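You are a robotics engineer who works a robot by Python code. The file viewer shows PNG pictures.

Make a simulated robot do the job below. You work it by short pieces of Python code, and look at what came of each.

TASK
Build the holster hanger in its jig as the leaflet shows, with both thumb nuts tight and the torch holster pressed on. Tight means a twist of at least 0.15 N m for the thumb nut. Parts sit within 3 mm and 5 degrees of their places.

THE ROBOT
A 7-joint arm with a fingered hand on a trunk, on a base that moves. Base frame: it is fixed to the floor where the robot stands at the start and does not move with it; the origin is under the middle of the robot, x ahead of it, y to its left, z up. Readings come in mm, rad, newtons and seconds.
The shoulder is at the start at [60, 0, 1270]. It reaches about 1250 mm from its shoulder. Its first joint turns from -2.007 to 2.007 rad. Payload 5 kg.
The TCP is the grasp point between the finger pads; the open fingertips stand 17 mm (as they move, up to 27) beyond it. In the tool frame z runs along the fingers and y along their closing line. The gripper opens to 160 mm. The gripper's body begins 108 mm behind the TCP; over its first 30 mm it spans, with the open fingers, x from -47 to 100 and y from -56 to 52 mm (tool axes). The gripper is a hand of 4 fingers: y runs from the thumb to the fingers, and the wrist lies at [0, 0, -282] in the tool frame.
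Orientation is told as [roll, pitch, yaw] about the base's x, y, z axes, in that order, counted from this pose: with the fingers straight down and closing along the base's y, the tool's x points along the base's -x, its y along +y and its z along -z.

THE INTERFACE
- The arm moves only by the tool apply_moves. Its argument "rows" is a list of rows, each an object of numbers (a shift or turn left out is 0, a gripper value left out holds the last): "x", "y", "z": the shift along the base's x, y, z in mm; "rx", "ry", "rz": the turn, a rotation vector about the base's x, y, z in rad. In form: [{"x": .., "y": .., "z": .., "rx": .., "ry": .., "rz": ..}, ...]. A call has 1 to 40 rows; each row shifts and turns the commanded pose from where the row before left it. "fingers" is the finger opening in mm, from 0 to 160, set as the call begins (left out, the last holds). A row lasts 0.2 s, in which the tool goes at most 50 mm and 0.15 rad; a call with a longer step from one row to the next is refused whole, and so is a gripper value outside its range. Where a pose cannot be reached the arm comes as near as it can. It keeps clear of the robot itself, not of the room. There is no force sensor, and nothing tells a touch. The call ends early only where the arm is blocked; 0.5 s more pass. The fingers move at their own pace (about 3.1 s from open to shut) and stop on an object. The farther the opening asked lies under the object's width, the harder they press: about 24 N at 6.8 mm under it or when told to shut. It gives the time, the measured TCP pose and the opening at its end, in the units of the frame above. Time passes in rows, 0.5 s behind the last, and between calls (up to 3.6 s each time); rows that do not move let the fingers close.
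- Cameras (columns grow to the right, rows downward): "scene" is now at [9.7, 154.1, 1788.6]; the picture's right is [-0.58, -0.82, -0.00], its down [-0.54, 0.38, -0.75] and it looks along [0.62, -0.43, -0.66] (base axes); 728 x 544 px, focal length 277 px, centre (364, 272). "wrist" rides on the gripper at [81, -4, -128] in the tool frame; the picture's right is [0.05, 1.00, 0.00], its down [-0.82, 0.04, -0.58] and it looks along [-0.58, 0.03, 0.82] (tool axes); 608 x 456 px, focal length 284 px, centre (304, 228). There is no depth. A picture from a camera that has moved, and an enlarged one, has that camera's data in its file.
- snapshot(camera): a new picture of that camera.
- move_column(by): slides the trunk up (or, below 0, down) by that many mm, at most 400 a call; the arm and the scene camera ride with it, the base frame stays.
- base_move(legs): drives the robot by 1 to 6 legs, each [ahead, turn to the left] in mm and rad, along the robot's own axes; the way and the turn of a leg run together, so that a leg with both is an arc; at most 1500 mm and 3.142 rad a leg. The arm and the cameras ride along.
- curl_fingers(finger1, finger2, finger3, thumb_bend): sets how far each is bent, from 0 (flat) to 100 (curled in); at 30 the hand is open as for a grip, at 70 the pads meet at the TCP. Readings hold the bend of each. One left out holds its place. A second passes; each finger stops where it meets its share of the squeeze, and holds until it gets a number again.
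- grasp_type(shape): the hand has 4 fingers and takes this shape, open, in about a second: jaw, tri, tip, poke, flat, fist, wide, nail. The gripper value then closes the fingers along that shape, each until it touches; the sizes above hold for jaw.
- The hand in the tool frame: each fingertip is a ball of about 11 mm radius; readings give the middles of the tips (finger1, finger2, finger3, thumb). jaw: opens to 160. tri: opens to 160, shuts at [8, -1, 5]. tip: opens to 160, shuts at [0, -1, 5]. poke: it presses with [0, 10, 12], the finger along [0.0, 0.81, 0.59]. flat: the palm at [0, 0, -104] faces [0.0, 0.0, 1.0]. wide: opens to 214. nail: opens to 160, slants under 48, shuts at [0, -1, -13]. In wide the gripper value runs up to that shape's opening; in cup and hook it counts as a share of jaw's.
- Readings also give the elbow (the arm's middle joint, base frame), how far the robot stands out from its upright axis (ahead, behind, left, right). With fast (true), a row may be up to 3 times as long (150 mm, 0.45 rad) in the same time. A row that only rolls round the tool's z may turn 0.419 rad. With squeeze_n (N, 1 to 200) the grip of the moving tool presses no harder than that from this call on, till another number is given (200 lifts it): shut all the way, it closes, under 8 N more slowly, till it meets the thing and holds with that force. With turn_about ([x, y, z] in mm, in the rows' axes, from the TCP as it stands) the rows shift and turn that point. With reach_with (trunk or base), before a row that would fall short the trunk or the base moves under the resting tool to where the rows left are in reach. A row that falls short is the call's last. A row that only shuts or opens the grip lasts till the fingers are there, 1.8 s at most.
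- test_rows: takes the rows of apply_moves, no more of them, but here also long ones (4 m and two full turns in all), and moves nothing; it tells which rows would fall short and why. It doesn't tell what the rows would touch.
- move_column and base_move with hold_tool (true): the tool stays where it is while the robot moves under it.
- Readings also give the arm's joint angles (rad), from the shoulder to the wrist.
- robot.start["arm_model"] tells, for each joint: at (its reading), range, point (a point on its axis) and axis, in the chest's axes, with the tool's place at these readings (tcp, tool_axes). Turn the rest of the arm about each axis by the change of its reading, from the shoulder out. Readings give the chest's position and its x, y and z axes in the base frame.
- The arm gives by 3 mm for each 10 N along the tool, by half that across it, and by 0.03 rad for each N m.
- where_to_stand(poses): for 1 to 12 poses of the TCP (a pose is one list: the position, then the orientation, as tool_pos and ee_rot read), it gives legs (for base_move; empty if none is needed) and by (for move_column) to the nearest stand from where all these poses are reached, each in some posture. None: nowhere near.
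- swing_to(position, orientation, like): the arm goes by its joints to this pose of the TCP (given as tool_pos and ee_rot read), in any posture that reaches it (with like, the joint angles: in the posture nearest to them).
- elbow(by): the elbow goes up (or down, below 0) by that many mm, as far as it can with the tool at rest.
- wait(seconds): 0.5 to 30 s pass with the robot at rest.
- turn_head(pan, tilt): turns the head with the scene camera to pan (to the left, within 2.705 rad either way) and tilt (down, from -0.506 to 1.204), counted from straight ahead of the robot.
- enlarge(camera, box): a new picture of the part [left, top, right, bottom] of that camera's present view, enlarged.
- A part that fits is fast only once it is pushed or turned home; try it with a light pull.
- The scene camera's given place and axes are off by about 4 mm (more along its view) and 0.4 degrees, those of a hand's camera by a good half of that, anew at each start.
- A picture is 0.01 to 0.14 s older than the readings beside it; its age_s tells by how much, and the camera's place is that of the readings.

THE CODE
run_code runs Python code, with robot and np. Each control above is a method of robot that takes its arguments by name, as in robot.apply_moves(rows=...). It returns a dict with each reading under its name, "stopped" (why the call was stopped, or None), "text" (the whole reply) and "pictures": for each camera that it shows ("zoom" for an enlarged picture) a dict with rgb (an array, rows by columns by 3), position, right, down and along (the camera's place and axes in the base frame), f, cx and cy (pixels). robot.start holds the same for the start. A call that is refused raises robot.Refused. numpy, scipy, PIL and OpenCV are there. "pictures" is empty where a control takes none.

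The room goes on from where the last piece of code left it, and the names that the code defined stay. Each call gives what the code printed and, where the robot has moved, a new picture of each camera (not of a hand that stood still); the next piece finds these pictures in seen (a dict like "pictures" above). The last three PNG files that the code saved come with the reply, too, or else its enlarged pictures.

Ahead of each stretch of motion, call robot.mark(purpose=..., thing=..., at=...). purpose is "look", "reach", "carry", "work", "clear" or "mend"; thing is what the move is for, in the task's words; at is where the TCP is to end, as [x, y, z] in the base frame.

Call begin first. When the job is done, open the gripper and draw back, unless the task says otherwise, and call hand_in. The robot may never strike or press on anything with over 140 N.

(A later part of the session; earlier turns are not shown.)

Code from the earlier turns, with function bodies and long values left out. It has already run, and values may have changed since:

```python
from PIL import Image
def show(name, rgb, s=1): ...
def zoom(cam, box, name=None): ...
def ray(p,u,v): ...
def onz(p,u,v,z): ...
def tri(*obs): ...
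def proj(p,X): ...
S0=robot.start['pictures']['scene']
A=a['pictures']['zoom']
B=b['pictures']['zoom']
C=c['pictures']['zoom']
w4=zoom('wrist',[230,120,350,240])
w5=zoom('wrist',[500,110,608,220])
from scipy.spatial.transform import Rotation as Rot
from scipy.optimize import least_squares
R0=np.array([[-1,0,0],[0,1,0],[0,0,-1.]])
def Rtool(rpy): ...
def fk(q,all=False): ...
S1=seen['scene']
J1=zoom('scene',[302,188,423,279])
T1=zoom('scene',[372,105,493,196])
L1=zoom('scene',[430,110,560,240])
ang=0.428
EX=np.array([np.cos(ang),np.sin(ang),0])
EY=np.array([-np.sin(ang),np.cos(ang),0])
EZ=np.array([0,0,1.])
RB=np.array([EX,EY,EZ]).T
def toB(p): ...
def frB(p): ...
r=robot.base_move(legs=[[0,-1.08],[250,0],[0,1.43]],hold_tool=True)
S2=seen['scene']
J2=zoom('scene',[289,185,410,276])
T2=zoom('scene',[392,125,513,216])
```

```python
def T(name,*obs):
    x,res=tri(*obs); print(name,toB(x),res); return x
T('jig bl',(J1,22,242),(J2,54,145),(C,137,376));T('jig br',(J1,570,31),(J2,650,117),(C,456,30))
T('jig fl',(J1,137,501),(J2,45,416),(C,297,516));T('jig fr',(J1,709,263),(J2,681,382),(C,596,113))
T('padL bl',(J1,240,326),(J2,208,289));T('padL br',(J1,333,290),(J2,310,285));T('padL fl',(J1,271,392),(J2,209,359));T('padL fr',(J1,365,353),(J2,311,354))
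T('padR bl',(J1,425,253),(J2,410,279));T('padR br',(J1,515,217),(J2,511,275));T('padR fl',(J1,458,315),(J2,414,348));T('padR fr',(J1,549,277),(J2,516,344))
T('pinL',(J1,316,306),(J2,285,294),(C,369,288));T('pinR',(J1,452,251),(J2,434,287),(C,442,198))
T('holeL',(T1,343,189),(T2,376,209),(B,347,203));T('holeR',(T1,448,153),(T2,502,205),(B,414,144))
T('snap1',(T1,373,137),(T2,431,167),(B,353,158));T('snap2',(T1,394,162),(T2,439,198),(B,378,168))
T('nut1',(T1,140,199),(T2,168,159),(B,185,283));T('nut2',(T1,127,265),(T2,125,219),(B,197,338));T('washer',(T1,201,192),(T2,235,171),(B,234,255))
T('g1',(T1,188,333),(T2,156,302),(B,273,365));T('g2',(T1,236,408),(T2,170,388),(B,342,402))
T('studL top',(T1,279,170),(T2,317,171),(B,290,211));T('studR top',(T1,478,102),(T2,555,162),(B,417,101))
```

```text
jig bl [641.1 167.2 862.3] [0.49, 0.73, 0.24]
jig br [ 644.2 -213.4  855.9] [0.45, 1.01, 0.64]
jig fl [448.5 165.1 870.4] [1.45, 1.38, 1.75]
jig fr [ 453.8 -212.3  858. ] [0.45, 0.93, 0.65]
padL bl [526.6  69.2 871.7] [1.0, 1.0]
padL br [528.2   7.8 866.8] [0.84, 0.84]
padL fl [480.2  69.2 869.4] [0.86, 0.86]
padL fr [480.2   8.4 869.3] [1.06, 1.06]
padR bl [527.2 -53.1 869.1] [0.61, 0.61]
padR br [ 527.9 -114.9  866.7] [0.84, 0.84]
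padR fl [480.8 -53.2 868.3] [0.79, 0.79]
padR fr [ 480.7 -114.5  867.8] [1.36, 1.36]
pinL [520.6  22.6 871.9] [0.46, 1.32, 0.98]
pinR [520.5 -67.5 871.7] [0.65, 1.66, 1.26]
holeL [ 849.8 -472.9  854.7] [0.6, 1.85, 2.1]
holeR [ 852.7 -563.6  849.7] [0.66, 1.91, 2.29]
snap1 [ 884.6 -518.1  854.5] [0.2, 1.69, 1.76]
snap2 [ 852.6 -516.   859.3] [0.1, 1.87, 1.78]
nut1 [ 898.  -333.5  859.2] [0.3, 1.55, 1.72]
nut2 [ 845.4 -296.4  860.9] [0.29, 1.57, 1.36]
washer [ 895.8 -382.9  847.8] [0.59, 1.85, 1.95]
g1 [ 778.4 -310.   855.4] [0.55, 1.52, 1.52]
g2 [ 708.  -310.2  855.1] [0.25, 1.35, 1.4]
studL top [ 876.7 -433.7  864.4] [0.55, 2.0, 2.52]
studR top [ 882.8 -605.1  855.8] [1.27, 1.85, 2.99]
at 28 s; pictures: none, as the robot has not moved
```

```python
from scipy.interpolate import CubicSpline, PchipInterpolator
np.set_printoptions(precision=2,suppress=True)
ST={'r':r}
def meas(r=None):
    r=r or ST['r']; return np.array(r['tool_pos'],float),Rtool(r['ee_rot'])
def Ryaw(yawB,tilt=(0,0)):
    # tool down, yaw in bench frame (deg); tilt = rotation vector about bench X', Y' (deg)
    return Rot.from_rotvec(np.radians(tilt[0])*EX+np.radians(tilt[1])*EY).as_matrix()@Rot.from_euler('z',ang+np.radians(yawB)).as_matrix()@R0
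def decomp(R):
    z=R[:,2]; ax=np.cross([0,0,-1.],z); s=np.linalg.norm(ax)
    tv=ax/s*np.arcsin(s) if s>1e-9 else np.zeros(3)
    Rz=Rot.from_rotvec(-tv).as_matrix()@R@R0.T
    return np.degrees(np.arctan2(Rz[1,0],Rz[0,0])-ang),np.degrees([tv@EX,tv@EY])
p,R=meas(); y,t=decomp(R)
CMD=dict(p=toB(p),yaw=y,tilt=t)
def state():
    p,R=meas(); y,t=decomp(R); y=y+360*round((CMD['yaw']-y)/360)
    r=ST['r']
    print('meas',toB(p),'yaw %.2f'%y,'tilt',t,'| cmd',CMD['p'],'%.2f'%CMD['yaw'],CMD['tilt'],'| grip',r['grip_width'],'stop',r['stopped'],'t',r['clock'])
    print(' q',r['joint angles'],'tips',r['fingertips'],'bend',r['bend'],'chest z',r['chest position'][2])
def plan(wps,v=44,w=0.135,ease=3,vend=None):
    # wps: list of (X,Y,Z,yaw[,tx,ty]) in the bench frame; smooth path from the commanded pose
    K=[np.r_[CMD['p'],CMD['yaw'],CMD['tilt']]]
    for q in wps:
        q=list(q)+([0,0] if len(q)==4 else []); K.append(np.array(q,float))
    K=np.array(K)
    def cost(D): return np.maximum(np.linalg.norm(D[:,:3],axis=1)/v,np.radians(np.linalg.norm(D[:,3:],axis=1))/w)
    s=np.r_[0,np.cumsum(np.maximum(cost(np.diff(K,axis=0)),1e-6))]
    f=PchipInterpolator(s,K) if len(K)>2 else (lambda u: K[0]+np.outer(u/s[-1],K[1]-K[0]))
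    u=np.linspace(0,s[-1],1500);D=f(u);c=np.r_[0,np.cumsum(cost(np.diff(D,axis=0))+1e-12)];L=c[-1]
    n=max(1,int(np.ceil(L)))
    while True:
        i=np.arange(n);sp=np.minimum(1,np.minimum((i+1)/ease,(n-i)/ease))
        if sp.sum()>=L: break
        n+=1
    cs=np.r_[0,np.cumsum(sp)]/sp.sum()*L
    P=np.array([np.interp(cs,c,D[:,k]) for k in range(6)]).T
    rows=[]
    for a_,b_ in zip(P[:-1],P[1:]):
        d=frB(b_[:3]-a_[:3]);rv=Rot.from_matrix(Ryaw(b_[3],b_[4:])@Ryaw(a_[3],a_[4:]).T).as_rotvec()
        rows.append(dict(x=float(d[0]),y=float(d[1]),z=float(d[2]),rx=float(rv[0]),ry=float(rv[1]),rz=float(rv[2])))
    return rows,P
def go(wps,v=44,w=0.135,ease=3,hold=0,**kw):
    rows,P=plan(wps,v,w,ease); rows+= [dict(x=0.)]*hold
    for i in range(0,len(rows),40):
        r=robot.apply_moves(rows=rows[i:i+40],**kw); ST['r']=r
        if r['stopped']: print('STOPPED',r['stopped'],r['text']);break
    CMD.update(p=P[-1,:3].copy(),yaw=P[-1,3],tilt=P[-1,4:].copy())
    state(); return r
def test(wps,**k):
    rows,P=plan(wps,**k); print(len(rows),robot.test_rows(rows=rows[:40])['text'])
VIEWS={}
def keep(name,p=None):
    p=p or robot.snapshot(camera='wrist')['pictures']['wrist']
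    p=dict(p);p['tool']=meas();VIEWS[name]=p;return p
state()
test([(400,-540,1180,-35),(660,-470,1180,-50)])
test([(400,-540,1180,-35),(660,-470,1180,-50),(830,-505,1100,-80),(868,-517,960,-90),(868,-517,860,-90)])
```

```text
meas [ 242.18 -589.49 1140.1 ] yaw -23.55 tilt [-0.23 -0.09] | cmd [ 242.18 -589.49 1140.1 ] -23.55 [-0.23 -0.09] | grip 160.1 stop None t 27.7
 q [1.056, 0.044, -0.003, 2.464, 0.0, 0.63, -2.276] tips [[30.2, 90.0, 5.5], [-0.3, 89.9, 5.7], [-30.4, 89.7, 5.6], [0.2, -91.9, 3.4]] bend [30.0, 30.0, 30.0, 30.0] chest z 1270.0
13 every row is in reach
fingertips at the last pose, as now bent (base frame): [[807.0, -60.0, 1173.0], [834.0, -73.0, 1173.0], [861.0, -86.0, 1173.0], [755.0, -237.0, 1175.0]]
23 every row is in reach
fingertips at the last pose, as now bent (base frame): [[1073.0, -46.0, 853.0], [1085.0, -74.0, 853.0], [1098.0, -101.0, 853.0], [920.0, -149.0, 855.0]]
at 28 s; pictures: scene, wrist
```

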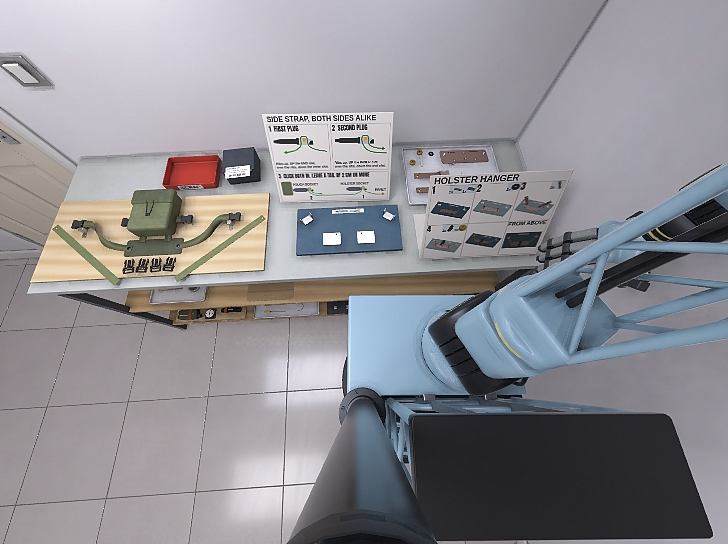

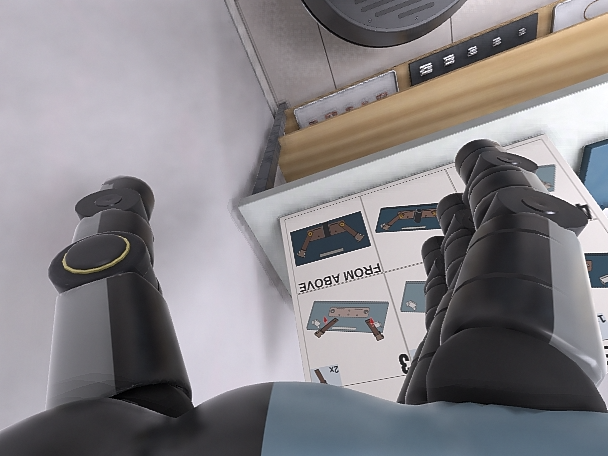

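```python
def onX(p,u,v,X):
    o,d=ray(p,u,v); o=toB(o);d=toB(d); return o+d*(X-o[0])/d[0]
print(onX(S0,263,50,960),onX(S0,263,62,860),onX(S0,0,85,860))
print(toB(onz(T2,5,122,840)),toB(onz(T2,720,97,840)),toB(onz(T2,62,140,850)),toB(onz(T2,597,120,850)),toB(onz(T2,108,470,850)))
robot.mark(purpose='reach',thing='hanger plate',at=list(frB([868,-517,860])))
r=go([(400,-540,1180,-35),(690,-470,1170,-52)],fingers=100)
V1=keep('v1')
```

```text
[ 960.   -712.54 1737.4 ] [ 860.   -607.88 1715.39] [ 860.    -30.42 1720.49]
[ 955.75 -226.17  840.  ] [ 948.4  -746.29  840.  ] [ 926.59 -262.94  850.  ] [ 922.27 -645.68  850.  ] [ 648.61 -262.43  850.  ]
meas [ 688.2  -470.26 1168.7 ] yaw -52.14 tilt [-0.08  0.01] | cmd [ 690. -470. 1170.] -52.00 [0. 0.] | grip 99.8 stop None t 30.8
 q [0.45, 0.463, 0.22, 1.778, -0.124, 0.913, -0.899] tips [[30.2, 59.9, 6.3], [-0.3, 59.9, 6.6], [-30.5, 60.8, 5.8], [0.3, -62.7, 3.4]] bend [45.0, 45.0, 45.0, 45.0] chest z 1270.3
at 31 s; pictures: scene, wrist
```

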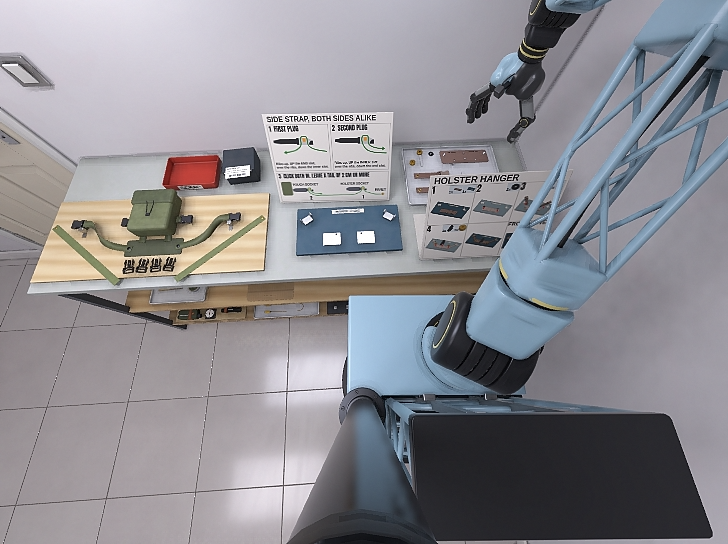

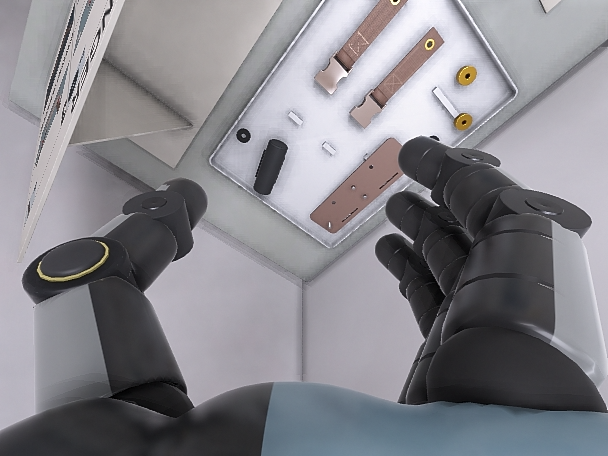

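```python
V1a=zoom('wrist',[215,105,345,203]); V1b=zoom('wrist',[300,125,430,250]); V1c=zoom('wrist',[300,0,500,150])
for n,p in (('v1a',V1a),('v1b',V1b),('v1c',V1c)): keep(n,p)
```

```text
at 31 s; pictures: 042_zoom.png, 043_zoom.png, 044_zoom.png
```

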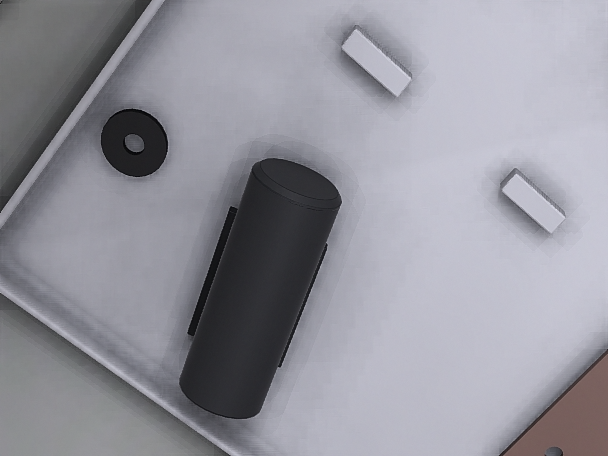

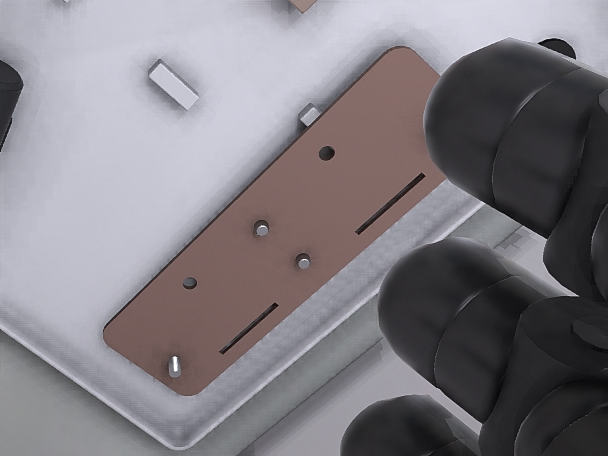

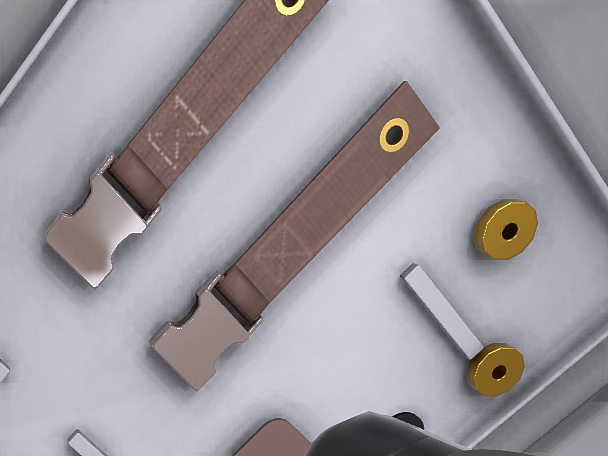

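```python
H1=zoom('scene',[445,45,566,150])
T('holeL',(T1,343,189),(T2,376,209),(V1b,326.5,153));T('holeR',(T1,448,153),(T2,502,205),(V1b,190,283))
T('snap far',(T1,373,137),(T2,431,167),(V1b,304,263));T('snap near',(T1,394,162),(T2,439,198),(V1b,262,230))
T('nut1',(T1,140,199),(T2,168,159),(V1c,499,372));T('nut2',(T1,127,265),(T2,125,219),(V1c,510,231))
T('g1',(T1,188,333),(T2,156,302),(V1c,394,134))
T('rib',(T1,345,213),(T2,370,232),(V1b,311,116))
T('tray corner',(T1,494,55),(T2,596,120),(V1b,178,448))
T('wallcorner',(S2,517,141),(V1,302,283))
for n,(u,v) in dict(near1=(125,305),near2=(370,68),far1=(225,372),far2=(420,200),rim1=(230,410),rim2=(370,297)).items(): print(n,toB(onz(V1b,u,v,848)))
for n,(u,v) in dict(w=(134,143),h1=(297,178),h2=(220,400)).items(): print(n,toB(onz(V1a,u,v,842 if n=='w' else 865)))
```

```text
holeL [ 850.22 -477.06  849.91] [2.79, 3.31, 5.66]
holeR [ 851.52 -567.26  847.29] [2.87, 3.49, 6.07]
snap far [ 885.88 -522.76  849.2 ] [2.81, 3.32, 5.75]
snap near [ 855.52 -522.24  852.14] [2.96, 3.85, 6.3]
nut1 [ 901.92 -337.37  851.12] [2.33, 2.66, 4.31]
nut2 [ 848.23 -300.01  853.57] [2.77, 2.73, 4.85]
g1 [ 776.75 -312.16  853.  ] [3.01, 2.62, 5.34]
rib [ 833.09 -470.36  846.38] [2.76, 3.03, 5.67]
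tray corner [ 916.08 -643.97  854.94] [3.26, 2.63, 5.87]
wallcorner [ 931.47 -756.6   858.32] [2.31, 2.31]
near1 [ 831.68 -602.65  848.  ]
near2 [ 831.14 -442.27  848.  ]
far1 [ 899.7  -598.74  848.  ]
far2 [ 898.3  -468.03  848.  ]
rim1 [ 919.85 -614.76  848.  ]
rim2 [ 921.92 -518.38  848.  ]
w [ 655.33 -580.14  842.  ]
h1 [ 701.52 -545.9   865.  ]
h2 [ 730.85 -629.48  865.  ]
at 31 s; pictures: 045_zoom.png
```

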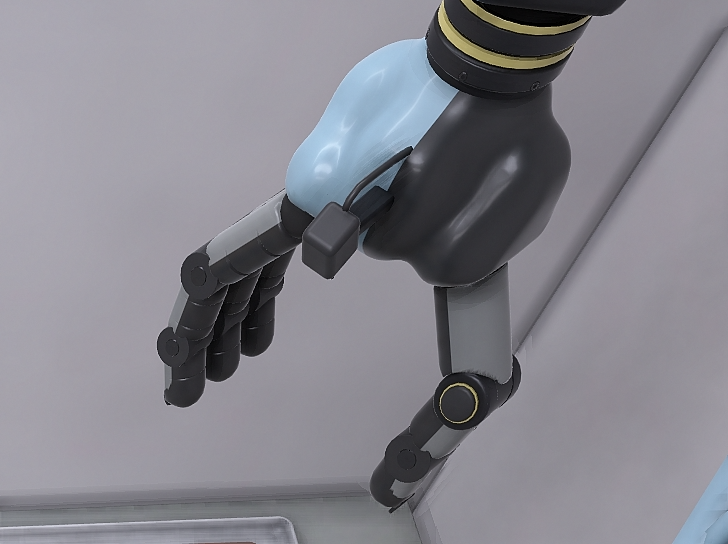

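```python
print('wall',toB(onz(V1b,240,455,838)),toB(onz(V1b,380,350,838)),toB(onz(V1,302,283,838)))
r=go([(800,-500,1110,-75),(852,-515,960,-90)],fingers=84)
V2=keep('v2')
```

```text
wall [ 953.82 -638.36  838.  ] [ 957.91 -538.74  838.  ] [ 946.31 -775.79  838.  ]
meas [ 850.24 -515.49  959.5 ] yaw -90.24 tilt [ 0.06 -0.06] | cmd [ 852. -515.  960.] -90.00 [0. 0.] | grip 84.0 stop None t 33.1
 q [0.29, 0.984, 0.035, 1.3, -0.038, 0.857, -0.298] tips [[30.2, 52.0, 6.6], [-0.6, 52.9, 5.8], [-30.3, 52.2, 5.3], [-0.3, -55.3, 3.8]] bend [49.0, 49.0, 49.0, 49.0] chest z 1270.3
at 33 s; pictures: scene, wrist
```

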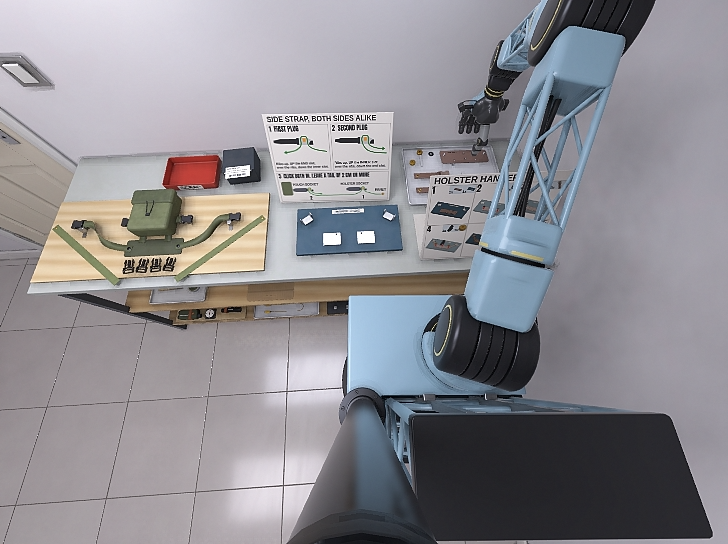

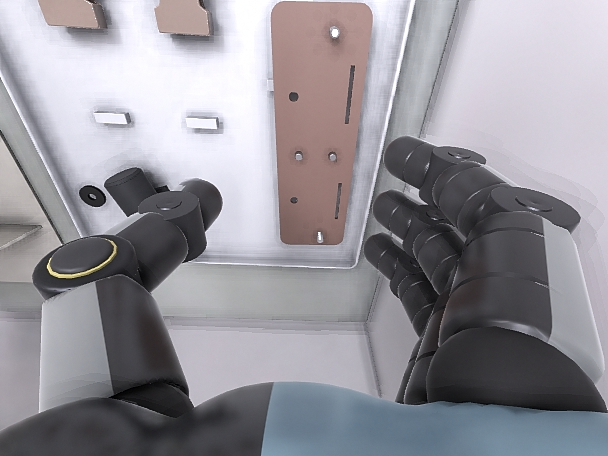

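```python
V2a=keep('v2a',zoom('wrist',[255,0,425,128])); V2b=keep('v2b',zoom('wrist',[255,60,405,172])); V2c=keep('v2c',zoom('wrist',[250,165,390,270]))
```

```text
at 33 s; pictures: 049_zoom.png, 050_zoom.png, 051_zoom.png
```

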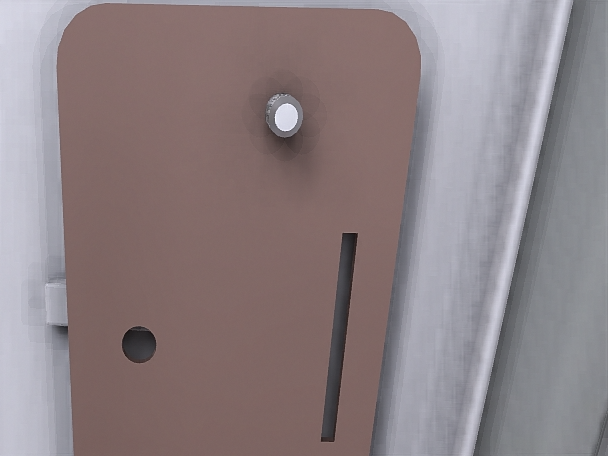

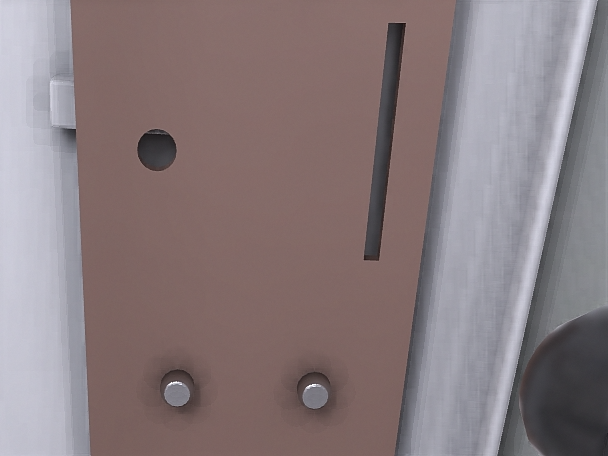

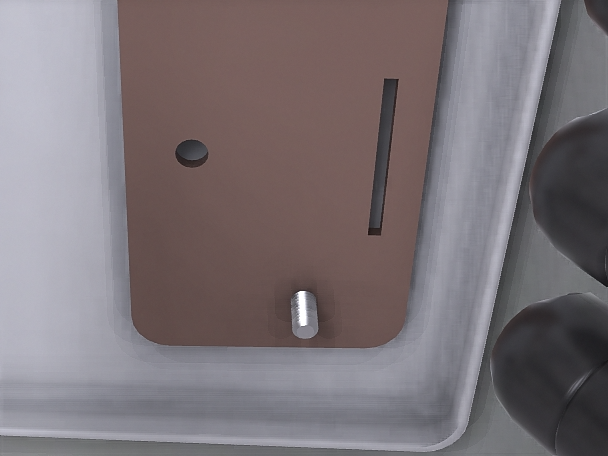

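```python
hL=T('holeL',(V1b,326.5,153),(V2b,157,150));hR=T('holeR',(V1b,190,283),(V2c,191.5,153.5))
T('snap far',(V1b,304,263),(V2b,315,396));T('snap near',(V1b,262,230),(V2b,177,394))
T('studR top',(V1b,174,372),(V2c,305,329));T('studR base',(V1b,175.5,360),(V2c,304,299))
T('slotL end far',(V1b,423.5,175),(V2b,397,23));T('slotL in',(V1b,357.5,233),(V2b,371.5,260))
T('slotR in',(V1b,276.5,305),(V2c,391,79));T('slotR out',(V1b,221.5,353),(V2c,374.5,235))
T('tray corner',(V1b,178,448),(V2c,455,440))
T('washer2',(V1a,134,143),(V2,92,196))
T('rib a',(V1a,375,64),(V2,111,118));T('rib b',(V1a,533,203),(V2,201,123))
T('wallcorner',(V1,302,283),(V2,367,322))
for n,(p,u,v) in dict(near1=(V2a,58,80),near2=(V2b,88,380),near3=(V2c,130,300),far1=(V2a,420,70),far2=(V2b,403,390),far3=(V2c,409,300),endL=(V2a,240,6),endR=(V2c,260,347),rim1=(V2a,560,30),rim2=(V2b,505,380),rim3=(V2c,485,300)).items(): print(n,toB(onz(p,u,v,846)),toB(onz(p,u,v,850)))
```

```text
holeL [ 840.61 -478.1   860.79] [1.06, 1.06]
holeR [ 843.35 -568.27  856.12] [0.69, 0.69]
snap far [ 874.43 -522.77  861.44] [0.68, 0.68]
snap near [ 846.05 -523.49  862.11] [0.76, 0.76]
studR top [ 870.82 -609.17  863.06] [0.31, 0.31]
studR base [ 870.87 -607.15  854.24] [0.4, 0.4]
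slotL end far [ 881.08 -455.97  862.6 ] [1.28, 1.28]
slotL in [ 882.69 -495.82  859.35] [0.78, 0.78]
slotR in [ 884.39 -548.8   856.39] [0.99, 0.99]
slotR out [ 885.46 -588.2   854.65] [0.51, 0.51]
tray corner [ 912.59 -648.7   855.26] [0.17, 0.17]
washer2 [ 654.44 -573.98  854.65] [1.35, 1.35]
rib a [ 698.55 -501.01  858.27] [1.53, 1.53]
rib b [ 768.17 -501.15  858.48] [1.19, 1.19]
wallcorner [ 955.99 -786.98  824.46] [0.43, 0.43]
near1 [ 823.2  -433.04  846.  ] [ 823.58 -433.06  850.  ]
near2 [ 826.4  -526.68  846.  ] [ 826.72 -525.17  850.  ]
near3 [ 829.06 -615.02  846.  ] [ 829.34 -612.05  850.  ]
far1 [ 893.19 -428.19  846.  ] [ 892.41 -428.29  850.  ]
far2 [ 895.24 -525.74  846.  ] [ 894.43 -524.24  850.  ]
far3 [ 897.2  -611.87  846.  ] [ 896.36 -608.95  850.  ]
endL [ 857.6  -420.14  846.  ] [ 857.4  -420.38  850.  ]
endR [ 861.67 -628.21  846.  ] [ 861.41 -625.02  850.  ]
rim1 [ 918.63 -420.86  846.  ] [ 917.43 -421.08  850.  ]
rim2 [ 917.09 -522.46  846.  ] [ 915.92 -521.01  850.  ]
rim3 [ 915.76 -611.01  846.  ] [ 914.62 -608.1   850.  ]
at 33 s; pictures: none, as the robot has not moved
```

```python
OBS=[]  # (point, picture, u, v, sigma_px)
def ob(name,*obs,s=1.0):
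    for p,u,v in obs: OBS.append((name,p,u,v,s))
def iswrist(p): return np.array(p['position'])[2]<1550
def skey(p): return tuple(np.round(np.r_[p['position'],np.array(p['along'])*100],2))
CAL={'w':np.zeros(6),'s':np.zeros(6)};NUI={}
def camRt(p,c=None,n=None):
    Rc=np.array([p['right'],p['down'],p['along']],float).T;o=np.array(p['position'],float)
    if c is None: c=CAL['w' if iswrist(p) else 's']
    if n is None: n=NUI.get(skey(p),np.zeros(6))
    c=c+n
    return Rc@Rot.from_rotvec(c[3:]).as_matrix(),o+Rc@c[:3]
def cor(p):
    Rc,o=camRt(p);q=dict(p);q.update(position=o,right=Rc[:,0],down=Rc[:,1],along=Rc[:,2]);return q
EXTRA=[]
def BA(verbose=True):
    names=sorted({o[0] for o in OBS});keys=sorted({skey(o[1]) for o in OBS})
    X0=np.array([tri(*[(cor(o[1]),o[2],o[3]) for o in OBS if o[0]==n])[0] for n in names])
    ki=np.array([keys.index(skey(o[1])) for o in OBS]);ni=np.array([names.index(o[0]) for o in OBS])
    kp=[next(o[1] for o in OBS if skey(o[1])==k) for k in keys];kw=np.array([iswrist(p) for p in kp])
    KR=np.array([np.array([p['right'],p['down'],p['along']],float).T for p in kp]);KO=np.array([p['position'] for p in kp],float)
    F=np.array([[o[1]['f'],o[1]['cx'],o[1]['cy'],o[2],o[3],o[4]] for o in OBS],float)
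    sw=np.r_[[2.]*3,[0.004]*3];ss=np.r_[4,4,6,[0.007]*3];sn=np.r_[[0.4]*3,[0.0009]*3]
    nk=len(keys)
    def unpack(x): return x[:6]*sw,x[6:12]*ss,x[12:12+6*nk].reshape(nk,6)*sn,X0+x[12+6*nk:].reshape(-1,3)
    def res(x):
        cw,cs,nn,X=unpack(x);c=np.where(kw[:,None],cw,cs)+nn
        Rc=KR@Rot.from_rotvec(c[:,3:]).as_matrix();o=KO+np.einsum('kij,kj->ki',KR,c[:,:3])
        d=np.einsum('kji,kj->ki',Rc[ki],X[ni]-o[ki])
        e=np.c_[F[:,1]+F[:,0]*d[:,0]/d[:,2]-F[:,3],F[:,2]+F[:,0]*d[:,1]/d[:,2]-F[:,4]]/F[:,5:6]
        P=dict(zip(names,X))
        return np.r_[e.ravel(),x[:12+6*nk],np.concatenate([np.atleast_1d(f(P,cw,cs)) for f in EXTRA]) if EXTRA else []]
    x0=np.zeros(12+6*nk+3*len(names));x0[:6]=CAL['w']/sw;x0[6:12]=CAL['s']/ss
    s=least_squares(res,x0,loss='soft_l1',f_scale=2.0)
    cw,cs,nn,X=unpack(s.x);CAL['w']=cw;CAL['s']=cs
    for k,n in zip(keys,nn): NUI[k]=n
    cov=np.linalg.inv(s.jac.T@s.jac);sd=np.sqrt(np.diag(cov))
    e=s.fun[:2*len(OBS)].reshape(-1,2)
    print('wrist',cw[:3],np.degrees(cw[3:]),'+-',sd[:3]*sw[:3],np.degrees(sd[3:6]*sw[3:]));print('scene',cs[:3],np.degrees(cs[3:]));print('rms',np.sqrt((e**2).mean()))
    global PTS
    PTS={n:toB(x) for n,x in zip(names,X)}
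    for i,n in enumerate(names):
        if verbose is True or (verbose and any(n.startswith(v) for v in verbose)): print(n,PTS[n],'sd',sd[12+6*nk+3*i:12+6*nk+3*i+3],'maxres %.1f'%np.abs(e[ni==i]).max())
ob('jig bl',(J1,22,242),(J2,54,145),(C,137,376));ob('jig br',(J1,570,31),(J2,650,117),(C,456,30))
ob('jig fl',(J1,137,501),(J2,45,416),(C,297,516),s=1.5);ob('jig fr',(J1,709,263),(J2,681,382),(C,596,113),s=1.5);ob('jig fr',(w5,535,140),s=4)
ob('padL bl',(J1,240,326),(J2,208,289));ob('padL br',(J1,333,290),(J2,310,285));ob('padL fl',(J1,271,392),(J2,209,359));ob('padL fr',(J1,365,353),(J2,311,354))
ob('padR bl',(J1,425,253),(J2,410,279));ob('padR br',(J1,515,217),(J2,511,275));ob('padR fl',(J1,458,315),(J2,414,348));ob('padR fr',(J1,549,277),(J2,516,344))
ob('pinL',(J1,316,306),(J2,285,294),(C,369,288));ob('pinR',(J1,452,251),(J2,434,287),(C,442,198))
ob('t holeL',(T1,343,189),(T2,376,209),(B,347,203),(V1b,326.5,153),(V2b,157,150));ob('t holeR',(T1,448,153),(T2,502,205),(B,414,144),(V1b,190,283),(V2c,191.5,153.5))
ob('t snap far',(T1,373,137),(T2,431,167),(B,353,158),(V1b,304,263),(V2b,315,396));ob('t snap near',(T1,394,162),(T2,439,198),(B,378,168),(V1b,262,230),(V2b,177,394))
ob('t nut1',(T1,140,199),(T2,168,159),(B,185,283),(V1c,499,372));ob('t nut2',(T1,127,265),(T2,125,219),(B,197,338),(V1c,510,231));ob('t washer1',(T1,201,192),(T2,235,171),(B,234,255))
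ob('t g1',(T1,188,333),(T2,156,302),(B,273,365),(V1c,394,134));ob('t g2',(T1,236,408),(T2,170,388),(B,342,402),(V1c,290,0))
ob('t studL top',(T1,279,170),(T2,317,171),(B,290,211),(V2a,286,117),s=1.5);ob('t studR top',(T1,478,102),(T2,555,162),(B,417,101),(V1b,174,372),(V2c,305,329),s=1.5)
ob('t studR base',(V1b,175.5,360),(V2c,304,299),s=2)
ob('t slotL out',(V1b,423.5,175),(V2b,397,23),(T1,289,159),(T2,335,164));ob('t slotL in',(V1b,357.5,233),(V2b,371.5,260),(T1,335,144),(T2,390,162))
ob('t slotR in',(V1b,276.5,305),(V2c,391,79),(T1,395,123),(T2,462,159));ob('t slotR out',(V1b,221.5,353),(V2c,374.5,235),(T1,441,108),(T2,517,158))
ob('t washer2',(V1a,134,143),(V2,92,196))
ob('lf fl',(A,346,527),(w5,367,95),(L1,132,529),s=2);ob('lf fr',(A,543,246),(w4,281,380),(L1,520,369),s=2)
BA()
```

```text
wrist [1.32 0.16 0.52] [0.02 0.16 0.29] +- [1.48 1.56 1.74] [0.15 0.15 0.14]
scene [-0.44  0.93  1.73] [0.15 0.35 0.11]
rms 0.4478714665927126
jig bl [641.41 160.25 861.52] sd [2.53 1.83 4.12] maxres 0.6
jig br [ 641.47 -219.29  859.44] sd [2.76 1.29 4.09] maxres 0.8
jig fl [449.36 159.   868.89] sd [2.47 2.03 5.53] maxres 1.3
jig fr [ 454.49 -219.51  854.15] sd [1.54 1.37 2.69] maxres 3.2
lf fl [ 410.02 -276.95  852.07] sd [1.5  1.6  2.57] maxres 0.5
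lf fr [ 407.12 -697.4   849.53] sd [2.43 1.79 3.82] maxres 1.0
padL bl [526.83  62.74 871.47] sd [2.19 1.58 4.06] maxres 0.2
padL br [528.08   1.46 867.27] sd [2.22 1.47 4.06] maxres 0.0
padL fl [480.53  62.93 869.24] sd [2.07 1.55 4.06] maxres 0.1
padL fr [480.15   2.21 869.77] sd [2.08 1.45 4.03] maxres 0.3
padR bl [526.64 -59.32 870.21] sd [2.24 1.38 4.03] maxres 0.4
padR br [ 526.92 -120.9   868.56] sd [2.29 1.32 4.03] maxres 0.0
padR fl [480.29 -59.19 869.49] sd [2.1  1.37 4.02] maxres 0.1
padR fr [ 479.85 -120.31  869.59] sd [2.14 1.33 4.04] maxres 0.9
pinL [519.94  16.45 872.44] sd [2.12 1.45 3.95] maxres 0.6
pinR [519.01 -73.47 873.49] sd [2.16 1.35 3.95] maxres 0.8
t g1 [ 773.13 -315.33  861.03] sd [1.4  1.25 2.26] maxres 0.6
t g2 [ 704.34 -315.68  859.34] sd [1.33 1.22 2.21] maxres 0.3
t holeL [ 843.   -477.15  861.67] sd [1.28 1.21 2.25] maxres 0.4
t holeR [ 845.34 -566.9   857.42] sd [1.29 1.21 2.28] maxres 0.7
t nut1 [ 893.93 -340.03  863.01] sd [1.62 1.34 2.41] maxres 0.4
t nut2 [ 842.56 -303.47  863.32] sd [1.51 1.32 2.33] maxres 0.7
t slotL in [ 884.71 -495.05  860.49] sd [1.33 1.22 2.39] maxres 0.7
t slotL out [ 883.51 -455.18  862.77] sd [1.33 1.23 2.34] maxres 1.1
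t slotR in [ 885.85 -546.97  858.72] sd [1.36 1.22 2.41] maxres 0.8
t slotR out [ 886.99 -586.65  856.52] sd [1.4  1.24 2.4 ] maxres 0.6
t snap far [ 876.3  -521.67  863.02] sd [1.32 1.22 2.36] maxres 0.8
t snap near [ 848.17 -522.24  863.56] sd [1.28 1.21 2.28] maxres 1.1
t studL top [ 868.07 -437.04  873.01] sd [1.34 1.24 2.36] maxres 0.8
t studR base [ 872.5  -605.21  856.33] sd [1.68 1.73 3.17] maxres 0.4
t studR top [ 872.32 -606.62  866.04] sd [1.45 1.31 2.44] maxres 0.8
t washer1 [ 889.77 -388.33  853.78] sd [4.16 1.38 4.38] maxres 0.4
t washer2 [ 657.08 -573.01  853.83] sd [1.17 1.23 2.49] maxres 1.0
at 33 s; pictures: none, as the robot has not moved
```

```python
import cv2
def onzB(p,u,v,z): return toB(onz(cor(p),u,v,z))
def prB(p,X): return proj(cor(p),frB(X))
def sphere_outline(p,Xw,rad,n=60):
    q=cor(p);d=Xw-q['position'];L=np.linalg.norm(d);d/=L
    a=np.cross(d,[0,0,1.]);a/=np.linalg.norm(a);b=np.cross(d,a)
    th=np.arcsin(rad/L)
    return np.array([proj(q,q['position']+100*(d*np.cos(th)+np.sin(th)*(a*np.cos(t)+b*np.sin(t)))) for t in np.linspace(0,2*np.pi,n)])
def overlay(p,name,curves=(),pts=(),s=1.6,gamma=0.7):
    im=(255*(p['rgb']/255.)**gamma).astype(np.uint8)
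    im=cv2.resize(im,None,fx=s,fy=s,interpolation=cv2.INTER_CUBIC)
    for c in curves:
        for x in c: cv2.circle(im,(int(round(x[0]*s)),int(round(x[1]*s))),1,(0,255,0),-1)
    for x in pts: cv2.drawMarker(im,(int(round(x[0]*s)),int(round(x[1]*s))),(255,0,0),cv2.MARKER_CROSS,12,1)
    Image.fromarray(im).save(name)
def tipsW(r=None):
    r=r or ST['r'];p,R=meas(r);return [p+R@np.array(t) for t in r['fingertips']]
zt=zoom('wrist',[140,160,260,250]);zf=zoom('wrist',[330,125,490,285])
overlay(zt,'o1.png',[sphere_outline(zt,t,11) for t in tipsW()]);overlay(zf,'o2.png',[sphere_outline(zf,t,11) for t in tipsW()])
zp=lambda Y:859.55+(Y+522)*(4.25/89.8)
for n,(p,u,v) in dict(near1=(V2a,58,80),near2=(V2b,88,380),near3=(V2c,130,300),far1=(V2a,420,70),far2=(V2b,403,390),far3=(V2c,409,300),endL=(V2a,240,6),endR=(V2c,260,347)).items():
    x=onzB(p,u,v,859);x=onzB(p,u,v,zp(x[1]));print(n,x)
for z in (858,861,864): print('rim',onzB(V2b,505,380,z),onzB(V2b,497,380,z),onzB(V2b,515,380,z),onzB(V1b,370,297,z),onzB(T2,430,124,z))
print('wall',onzB(V1b,240,455,850),onzB(V1b,380,350,850),onzB(V2,440,60,850))
```

```text
near1 [ 827.42 -433.47  863.74]
near2 [ 829.85 -521.64  859.56]
near3 [ 831.89 -607.74  855.61]
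far1 [ 892.16 -429.14  863.95]
far2 [ 894.74 -521.02  859.59]
far3 [ 897.21 -605.03  855.73]
endL [ 859.22 -421.65  864.31]
endR [ 863.14 -621.04  855.01]
rim [ 915.85 -518.59  858.  ] [ 914.2  -518.66  858.  ] [ 917.92 -518.5   858.  ] [ 918.19 -514.44  858.  ] [ 920.11 -531.23  858.  ]
rim [ 914.96 -517.5   861.  ] [ 913.33 -517.57  861.  ] [ 917.01 -517.42  861.  ] [ 916.26 -513.72  861.  ] [ 917.1 -529.6  861. ]
rim [ 914.07 -516.42  864.  ] [ 912.46 -516.48  864.  ] [ 916.09 -516.33  864.  ] [ 914.33 -512.99  864.  ] [ 914.1  -527.98  864.  ]
wall [ 947.66 -630.83  850.  ] [ 952.16 -533.93  850.  ] [ 948.26 -450.05  850.  ]
at 33 s; pictures: o1.png, o2.png
```

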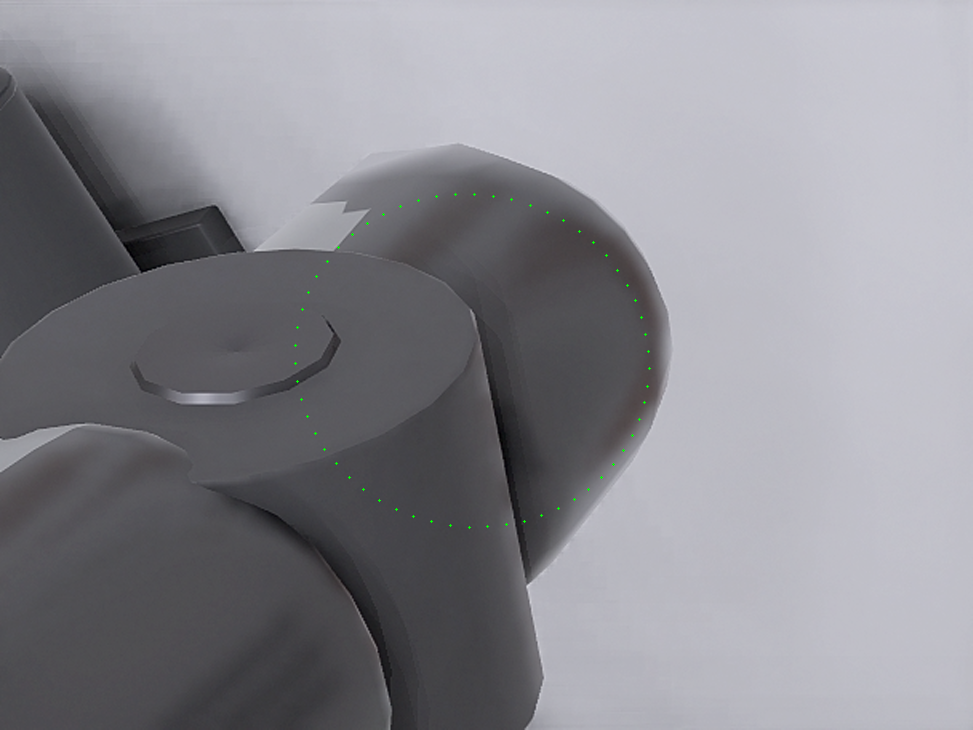

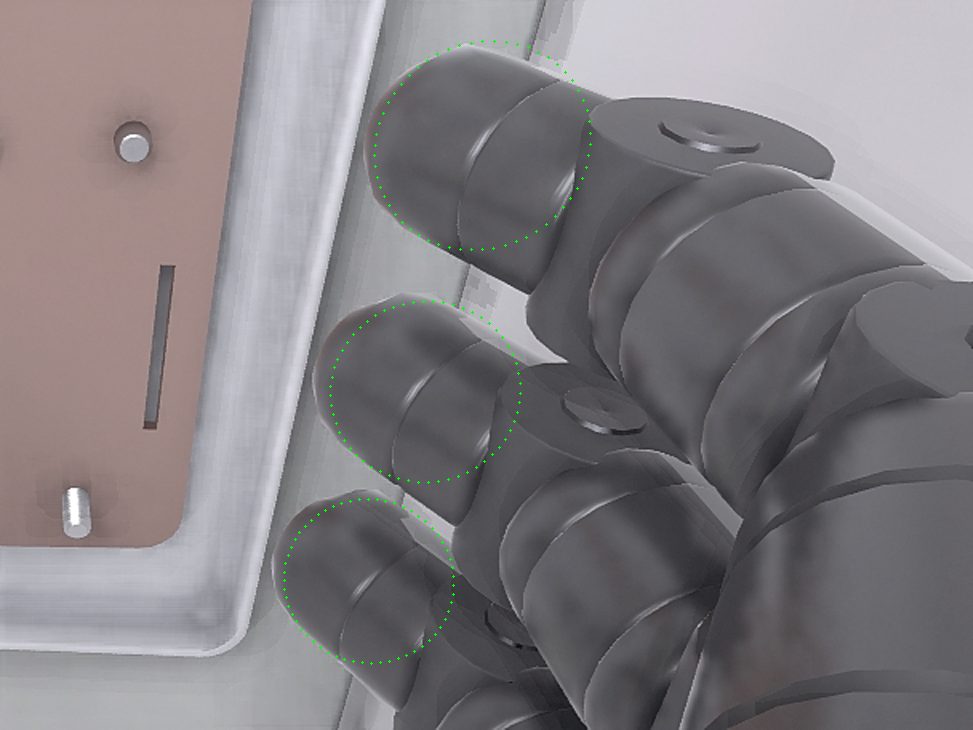

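```python
def sync(rot=True):
    p,R=meas(); y,t=decomp(R); y=y+360*round((CMD['yaw']-y)/360)
    CMD.update(p=toB(p))
    if rot: CMD.update(yaw=y,tilt=t)
sync()
r=go([(852,-517,888,-88.5)],v=30,fingers=76)
V3=keep('v3')
V3a=keep('v3a',zoom('wrist',[230,0,480,188])); V3b=keep('v3b',zoom('wrist',[230,150,450,345]))
```

```text
meas [ 852.86 -517.46  887.1 ] yaw -88.69 tilt [0.11 0.17] | cmd [ 852. -517.  888.] -88.50 [0. 0.] | grip 75.0 stop None t 34.5
 q [0.291, 1.087, 0.038, 1.265, -0.049, 0.792, -0.323] tips [[30.1, 47.8, 5.7], [0.0, 48.1, 5.8], [-29.9, 47.9, 5.9], [0.2, -50.4, 4.1]] bend [51.0, 51.0, 51.0, 51.0] chest z 1270.3
at 35 s; pictures: scene, wrist, 056_zoom.png, 057_zoom.png
```

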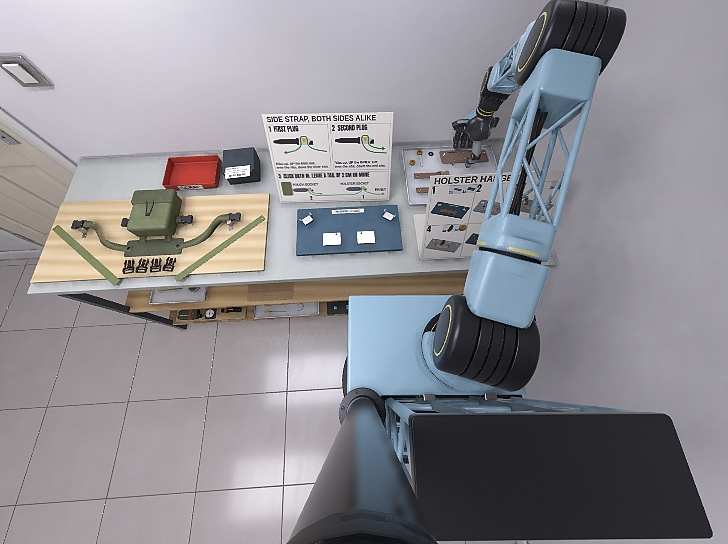

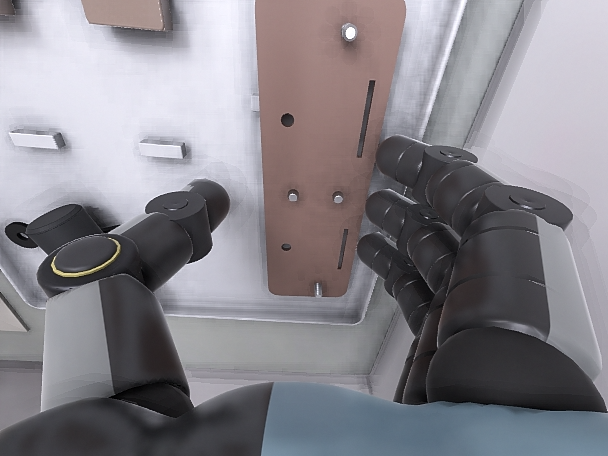

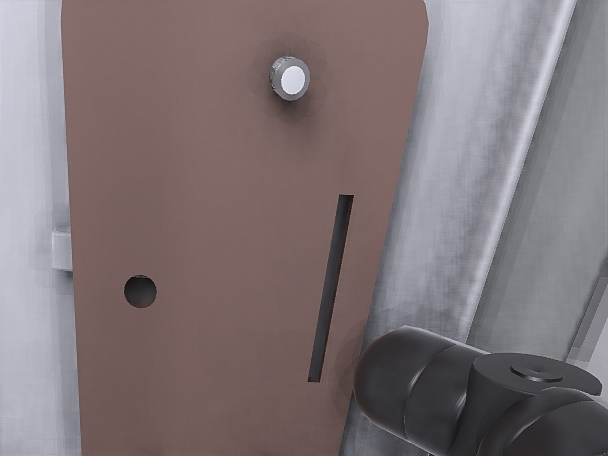

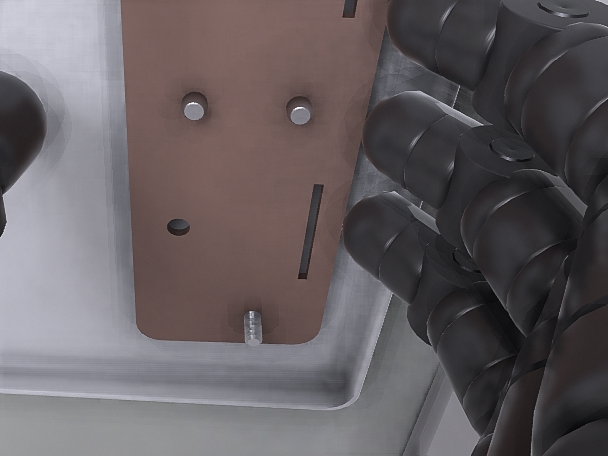

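```python
ob('t holeL',(V3a,140.5,291.5));ob('t holeR',(V3b,178.5,227));ob('t snap far',(V3b,301,116));ob('t snap near',(V3b,193.5,112));ob('t studL top',(V3a,293,80),s=1.5)
ob('t slotL out',(V3a,346,195));ob('t slotL in',(V3a,314,381.5));ob('t slotR in',(V3b,318.5,184.5));ob('t slotR out',(V3b,302.5,278.5))
pT,RT=V2['tool']
SIL=[]
for c,pts in (([30,52.4,5.9],[(365,150),(380,100),(420,62),(380,205)]),([0,52.4,5.9],[(313,380),(335,330),(370,303),(330,430)]),([-30,52.4,5.9],[(273,570),(295,520),(330,497),(285,615)])):
    for u,v in pts: SIL.append((pT+RT@np.array(c),u/1.6,v/1.6))
def silres(P,cw,cs):
    Rc,o=camRt(zf,cw,np.zeros(6));out=[]
    for X,u,v in SIL:
        d=Rc@np.array([(u-zf['cx'])/zf['f'],(v-zf['cy'])/zf['f'],1]);d/=np.linalg.norm(d)
        out.append((np.linalg.norm(np.cross(X-o,d))-11)/1.0)
    return np.array(out)
print(silres(None,CAL['w'],None))
EXTRA[:]=[silres]
BA(['t h','t s']);print(silres(None,CAL['w'],None))
zp=lambda Y:PTS['t holeL'][2]+(Y-PTS['t holeL'][1])*(PTS['t holeL'][2]-PTS['t holeR'][2])/(PTS['t holeL'][1]-PTS['t holeR'][1])
for n,(p,u,v) in dict(near1=(V3a,63,40),near2=(V3b,126,110),near3=(V3b,135,310),far1=(V3a,425,45),far2=(V3b,366,110),far3=(V3b,324,310)).items():
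    x=onzB(p,u,v,859);x=onzB(p,u,v,zp(x[1]));print(n,x)
print([toB(t) for t in tipsW()])
```

```text
[1.52 1.56 1.   0.98 1.71 1.34 0.93 0.8  1.6  1.2  0.77 1.28]
wrist [ 2.94  0.05 -0.48] [-0.13  0.03  0.26] +- [0.69 0.63 1.41] [0.11 0.12 0.13]
scene [-0.92  0.47  1.03] [0.16 0.36 0.12]
rms 0.4498807628329319
t holeL [ 844.15 -477.72  861.73] sd [0.75 0.72 1.57] maxres 0.4
t holeR [ 846.49 -567.76  857.35] sd [0.78 0.82 1.55] maxres 0.6
t slotL in [ 885.89 -495.66  860.55] sd [0.82 0.73 1.71] maxres 0.7
t slotL out [ 884.65 -455.74  862.87] sd [0.8  0.7  1.69] maxres 1.0
t slotR in [ 887.04 -547.76  858.62] sd [0.85 0.8  1.68] maxres 1.0
t slotR out [ 888.25 -587.67  856.31] sd [0.89 0.86 1.66] maxres 0.7
t snap far [ 877.54 -522.4   863.17] sd [0.82 0.76 1.65] maxres 0.7
t snap near [ 849.26 -522.93  863.8 ] sd [0.77 0.77 1.57] maxres 1.2
t studL top [ 869.34 -437.59  873.06] sd [0.8  0.7  1.75] maxres 0.8
t studR base [ 873.61 -606.13  856.59] sd [1.33 1.51 2.7 ] maxres 0.4
t studR top [ 873.46 -607.55  866.2 ] sd [1.01 0.99 1.79] maxres 0.7
[ 0.06  0.26  0.14 -0.25  0.27  0.06  0.09 -0.34  0.19 -0.11 -0.08  0.25]
near1 [ 828.75 -434.87  863.81]
near2 [ 831.01 -526.29  859.36]
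near3 [ 832.99 -606.78  855.63]
far1 [ 893.31 -430.88  864.01]
far2 [ 895.56 -521.48  859.59]
far3 [ 897.85 -601.87  855.85]
[array([ 899.94, -486.26,  881.32]), array([ 900.93, -516.35,  881.16]), array([ 901.41, -546.25,  881.  ]), array([ 802.45, -518.4 ,  883.15])]
at 35 s; pictures: none, as the robot has not moved
```

```python
def rel(steps,hold=0,**kw):
    # steps: rows of (dX,dY,dZ[,dyaw deg]) in the bench frame
    rows=[]
    for s in steps:
        d=frB(s[:3]);dy=s[3] if len(s)>3 else 0.
        rows.append(dict(x=float(d[0]),y=float(d[1]),z=float(d[2]),rz=float(np.radians(dy))))
        CMD['p']=CMD['p']+np.array(s[:3],float);CMD['yaw']+=dy
    rows+=[dict(x=0.)]*hold
    r=robot.apply_moves(rows=rows,**kw);ST['r']=r
    if r['stopped']: print('STOPPED',r['text'])
    state();return r
robot.mark(purpose='work',thing='hanger plate (draw it off the tray rim)',at=list(frB([849,-517,876])))
r=rel([(0.4,0,-6),(0,0,-4),(0,0,-2.5),(0,0,-0.7),(-2.5,0,0),(-4,0,0),(-3.5,0,0),(-1.5,0,0),(1,0,1.5),(3.5,0,0.5),(3,0,0)])
V4=keep('v4')
```

```text
meas [ 848.64 -515.86  876.6 ] yaw -88.69 tilt [0.11 0.17] | cmd [ 848.4 -517.   876.8] -88.50 [0. 0.] | grip 75.3 stop None t 37.1
 q [0.291, 1.098, 0.038, 1.278, -0.049, 0.771, -0.323] tips [[30.4, 49.0, 5.6], [0.0, 48.1, 5.8], [-29.9, 47.9, 5.9], [0.2, -50.4, 4.1]] bend [51.0, 51.0, 51.0, 51.0] chest z 1270.3
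at 37 s; pictures: scene, wrist
```

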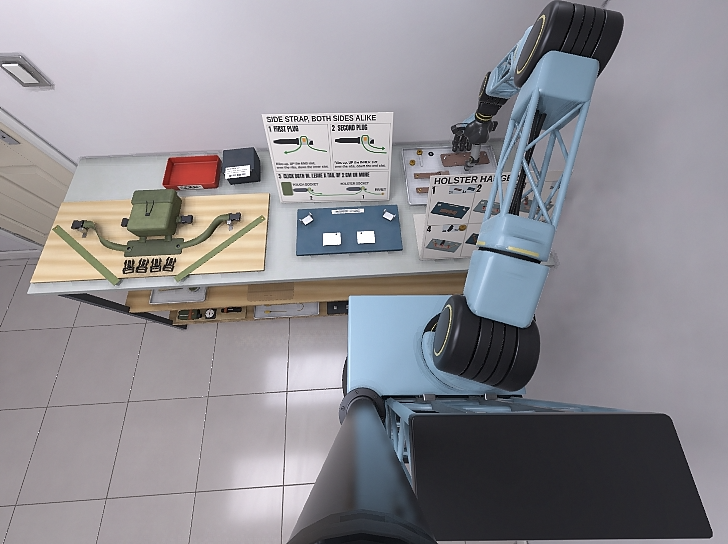

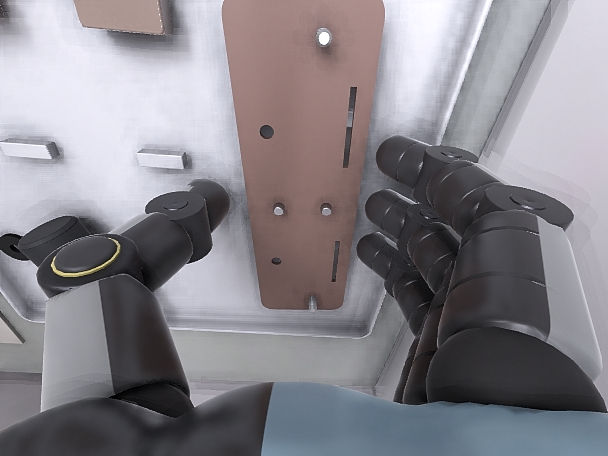

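```python
print(onzB(V4,267,132,861.7),onzB(V4,276.5,261,857.4),onzB(V4,357,210,859.5),onzB(V4,248,210,859.5))
robot.mark(purpose='reach',thing='hanger plate',at=list(frB([849.5,-517,869])))
r=rel([(0.7,0,-3),(0.3,0,-3),(0,0,-1.8)])
r=rel([],hold=3,fingers=50,squeeze_n=12)
V5=keep('v5')
```

```text
[ 829.32 -479.71  861.7 ] [ 835.27 -568.82  857.4 ] [ 882.66 -522.69  859.5 ] [ 817.7  -527.43  859.5 ]
meas [ 851.16 -517.56  872.1 ] yaw -88.64 tilt [ 0.07 -0.34] | cmd [ 849.4 -517.   869. ] -88.50 [0. 0.] | grip 74.6 stop None t 38.2
 q [0.293, 1.105, 0.04, 1.274, -0.047, 0.759, -0.323] tips [[29.7, 48.0, 6.3], [0.0, 48.1, 5.8], [-29.9, 47.9, 5.9], [0.2, -50.4, 4.1]] bend [51.0, 51.0, 51.0, 51.0] chest z 1270.4
meas [ 851.43 -517.69  872.2 ] yaw -88.69 tilt [-0.05 -0.17] | cmd [ 849.4 -517.   869. ] -88.50 [0. 0.] | grip 57.2 stop None t 39.4
 q [0.291, 1.105, 0.038, 1.271, -0.049, 0.763, -0.323] tips [[30.3, 38.6, 6.4], [0.5, 39.7, 6.3], [-29.6, 39.3, 5.5], [-0.1, -40.1, 4.0]] bend [56.0, 56.0, 56.0, 56.0] chest z 1270.3
at 39 s; pictures: scene, wrist
```

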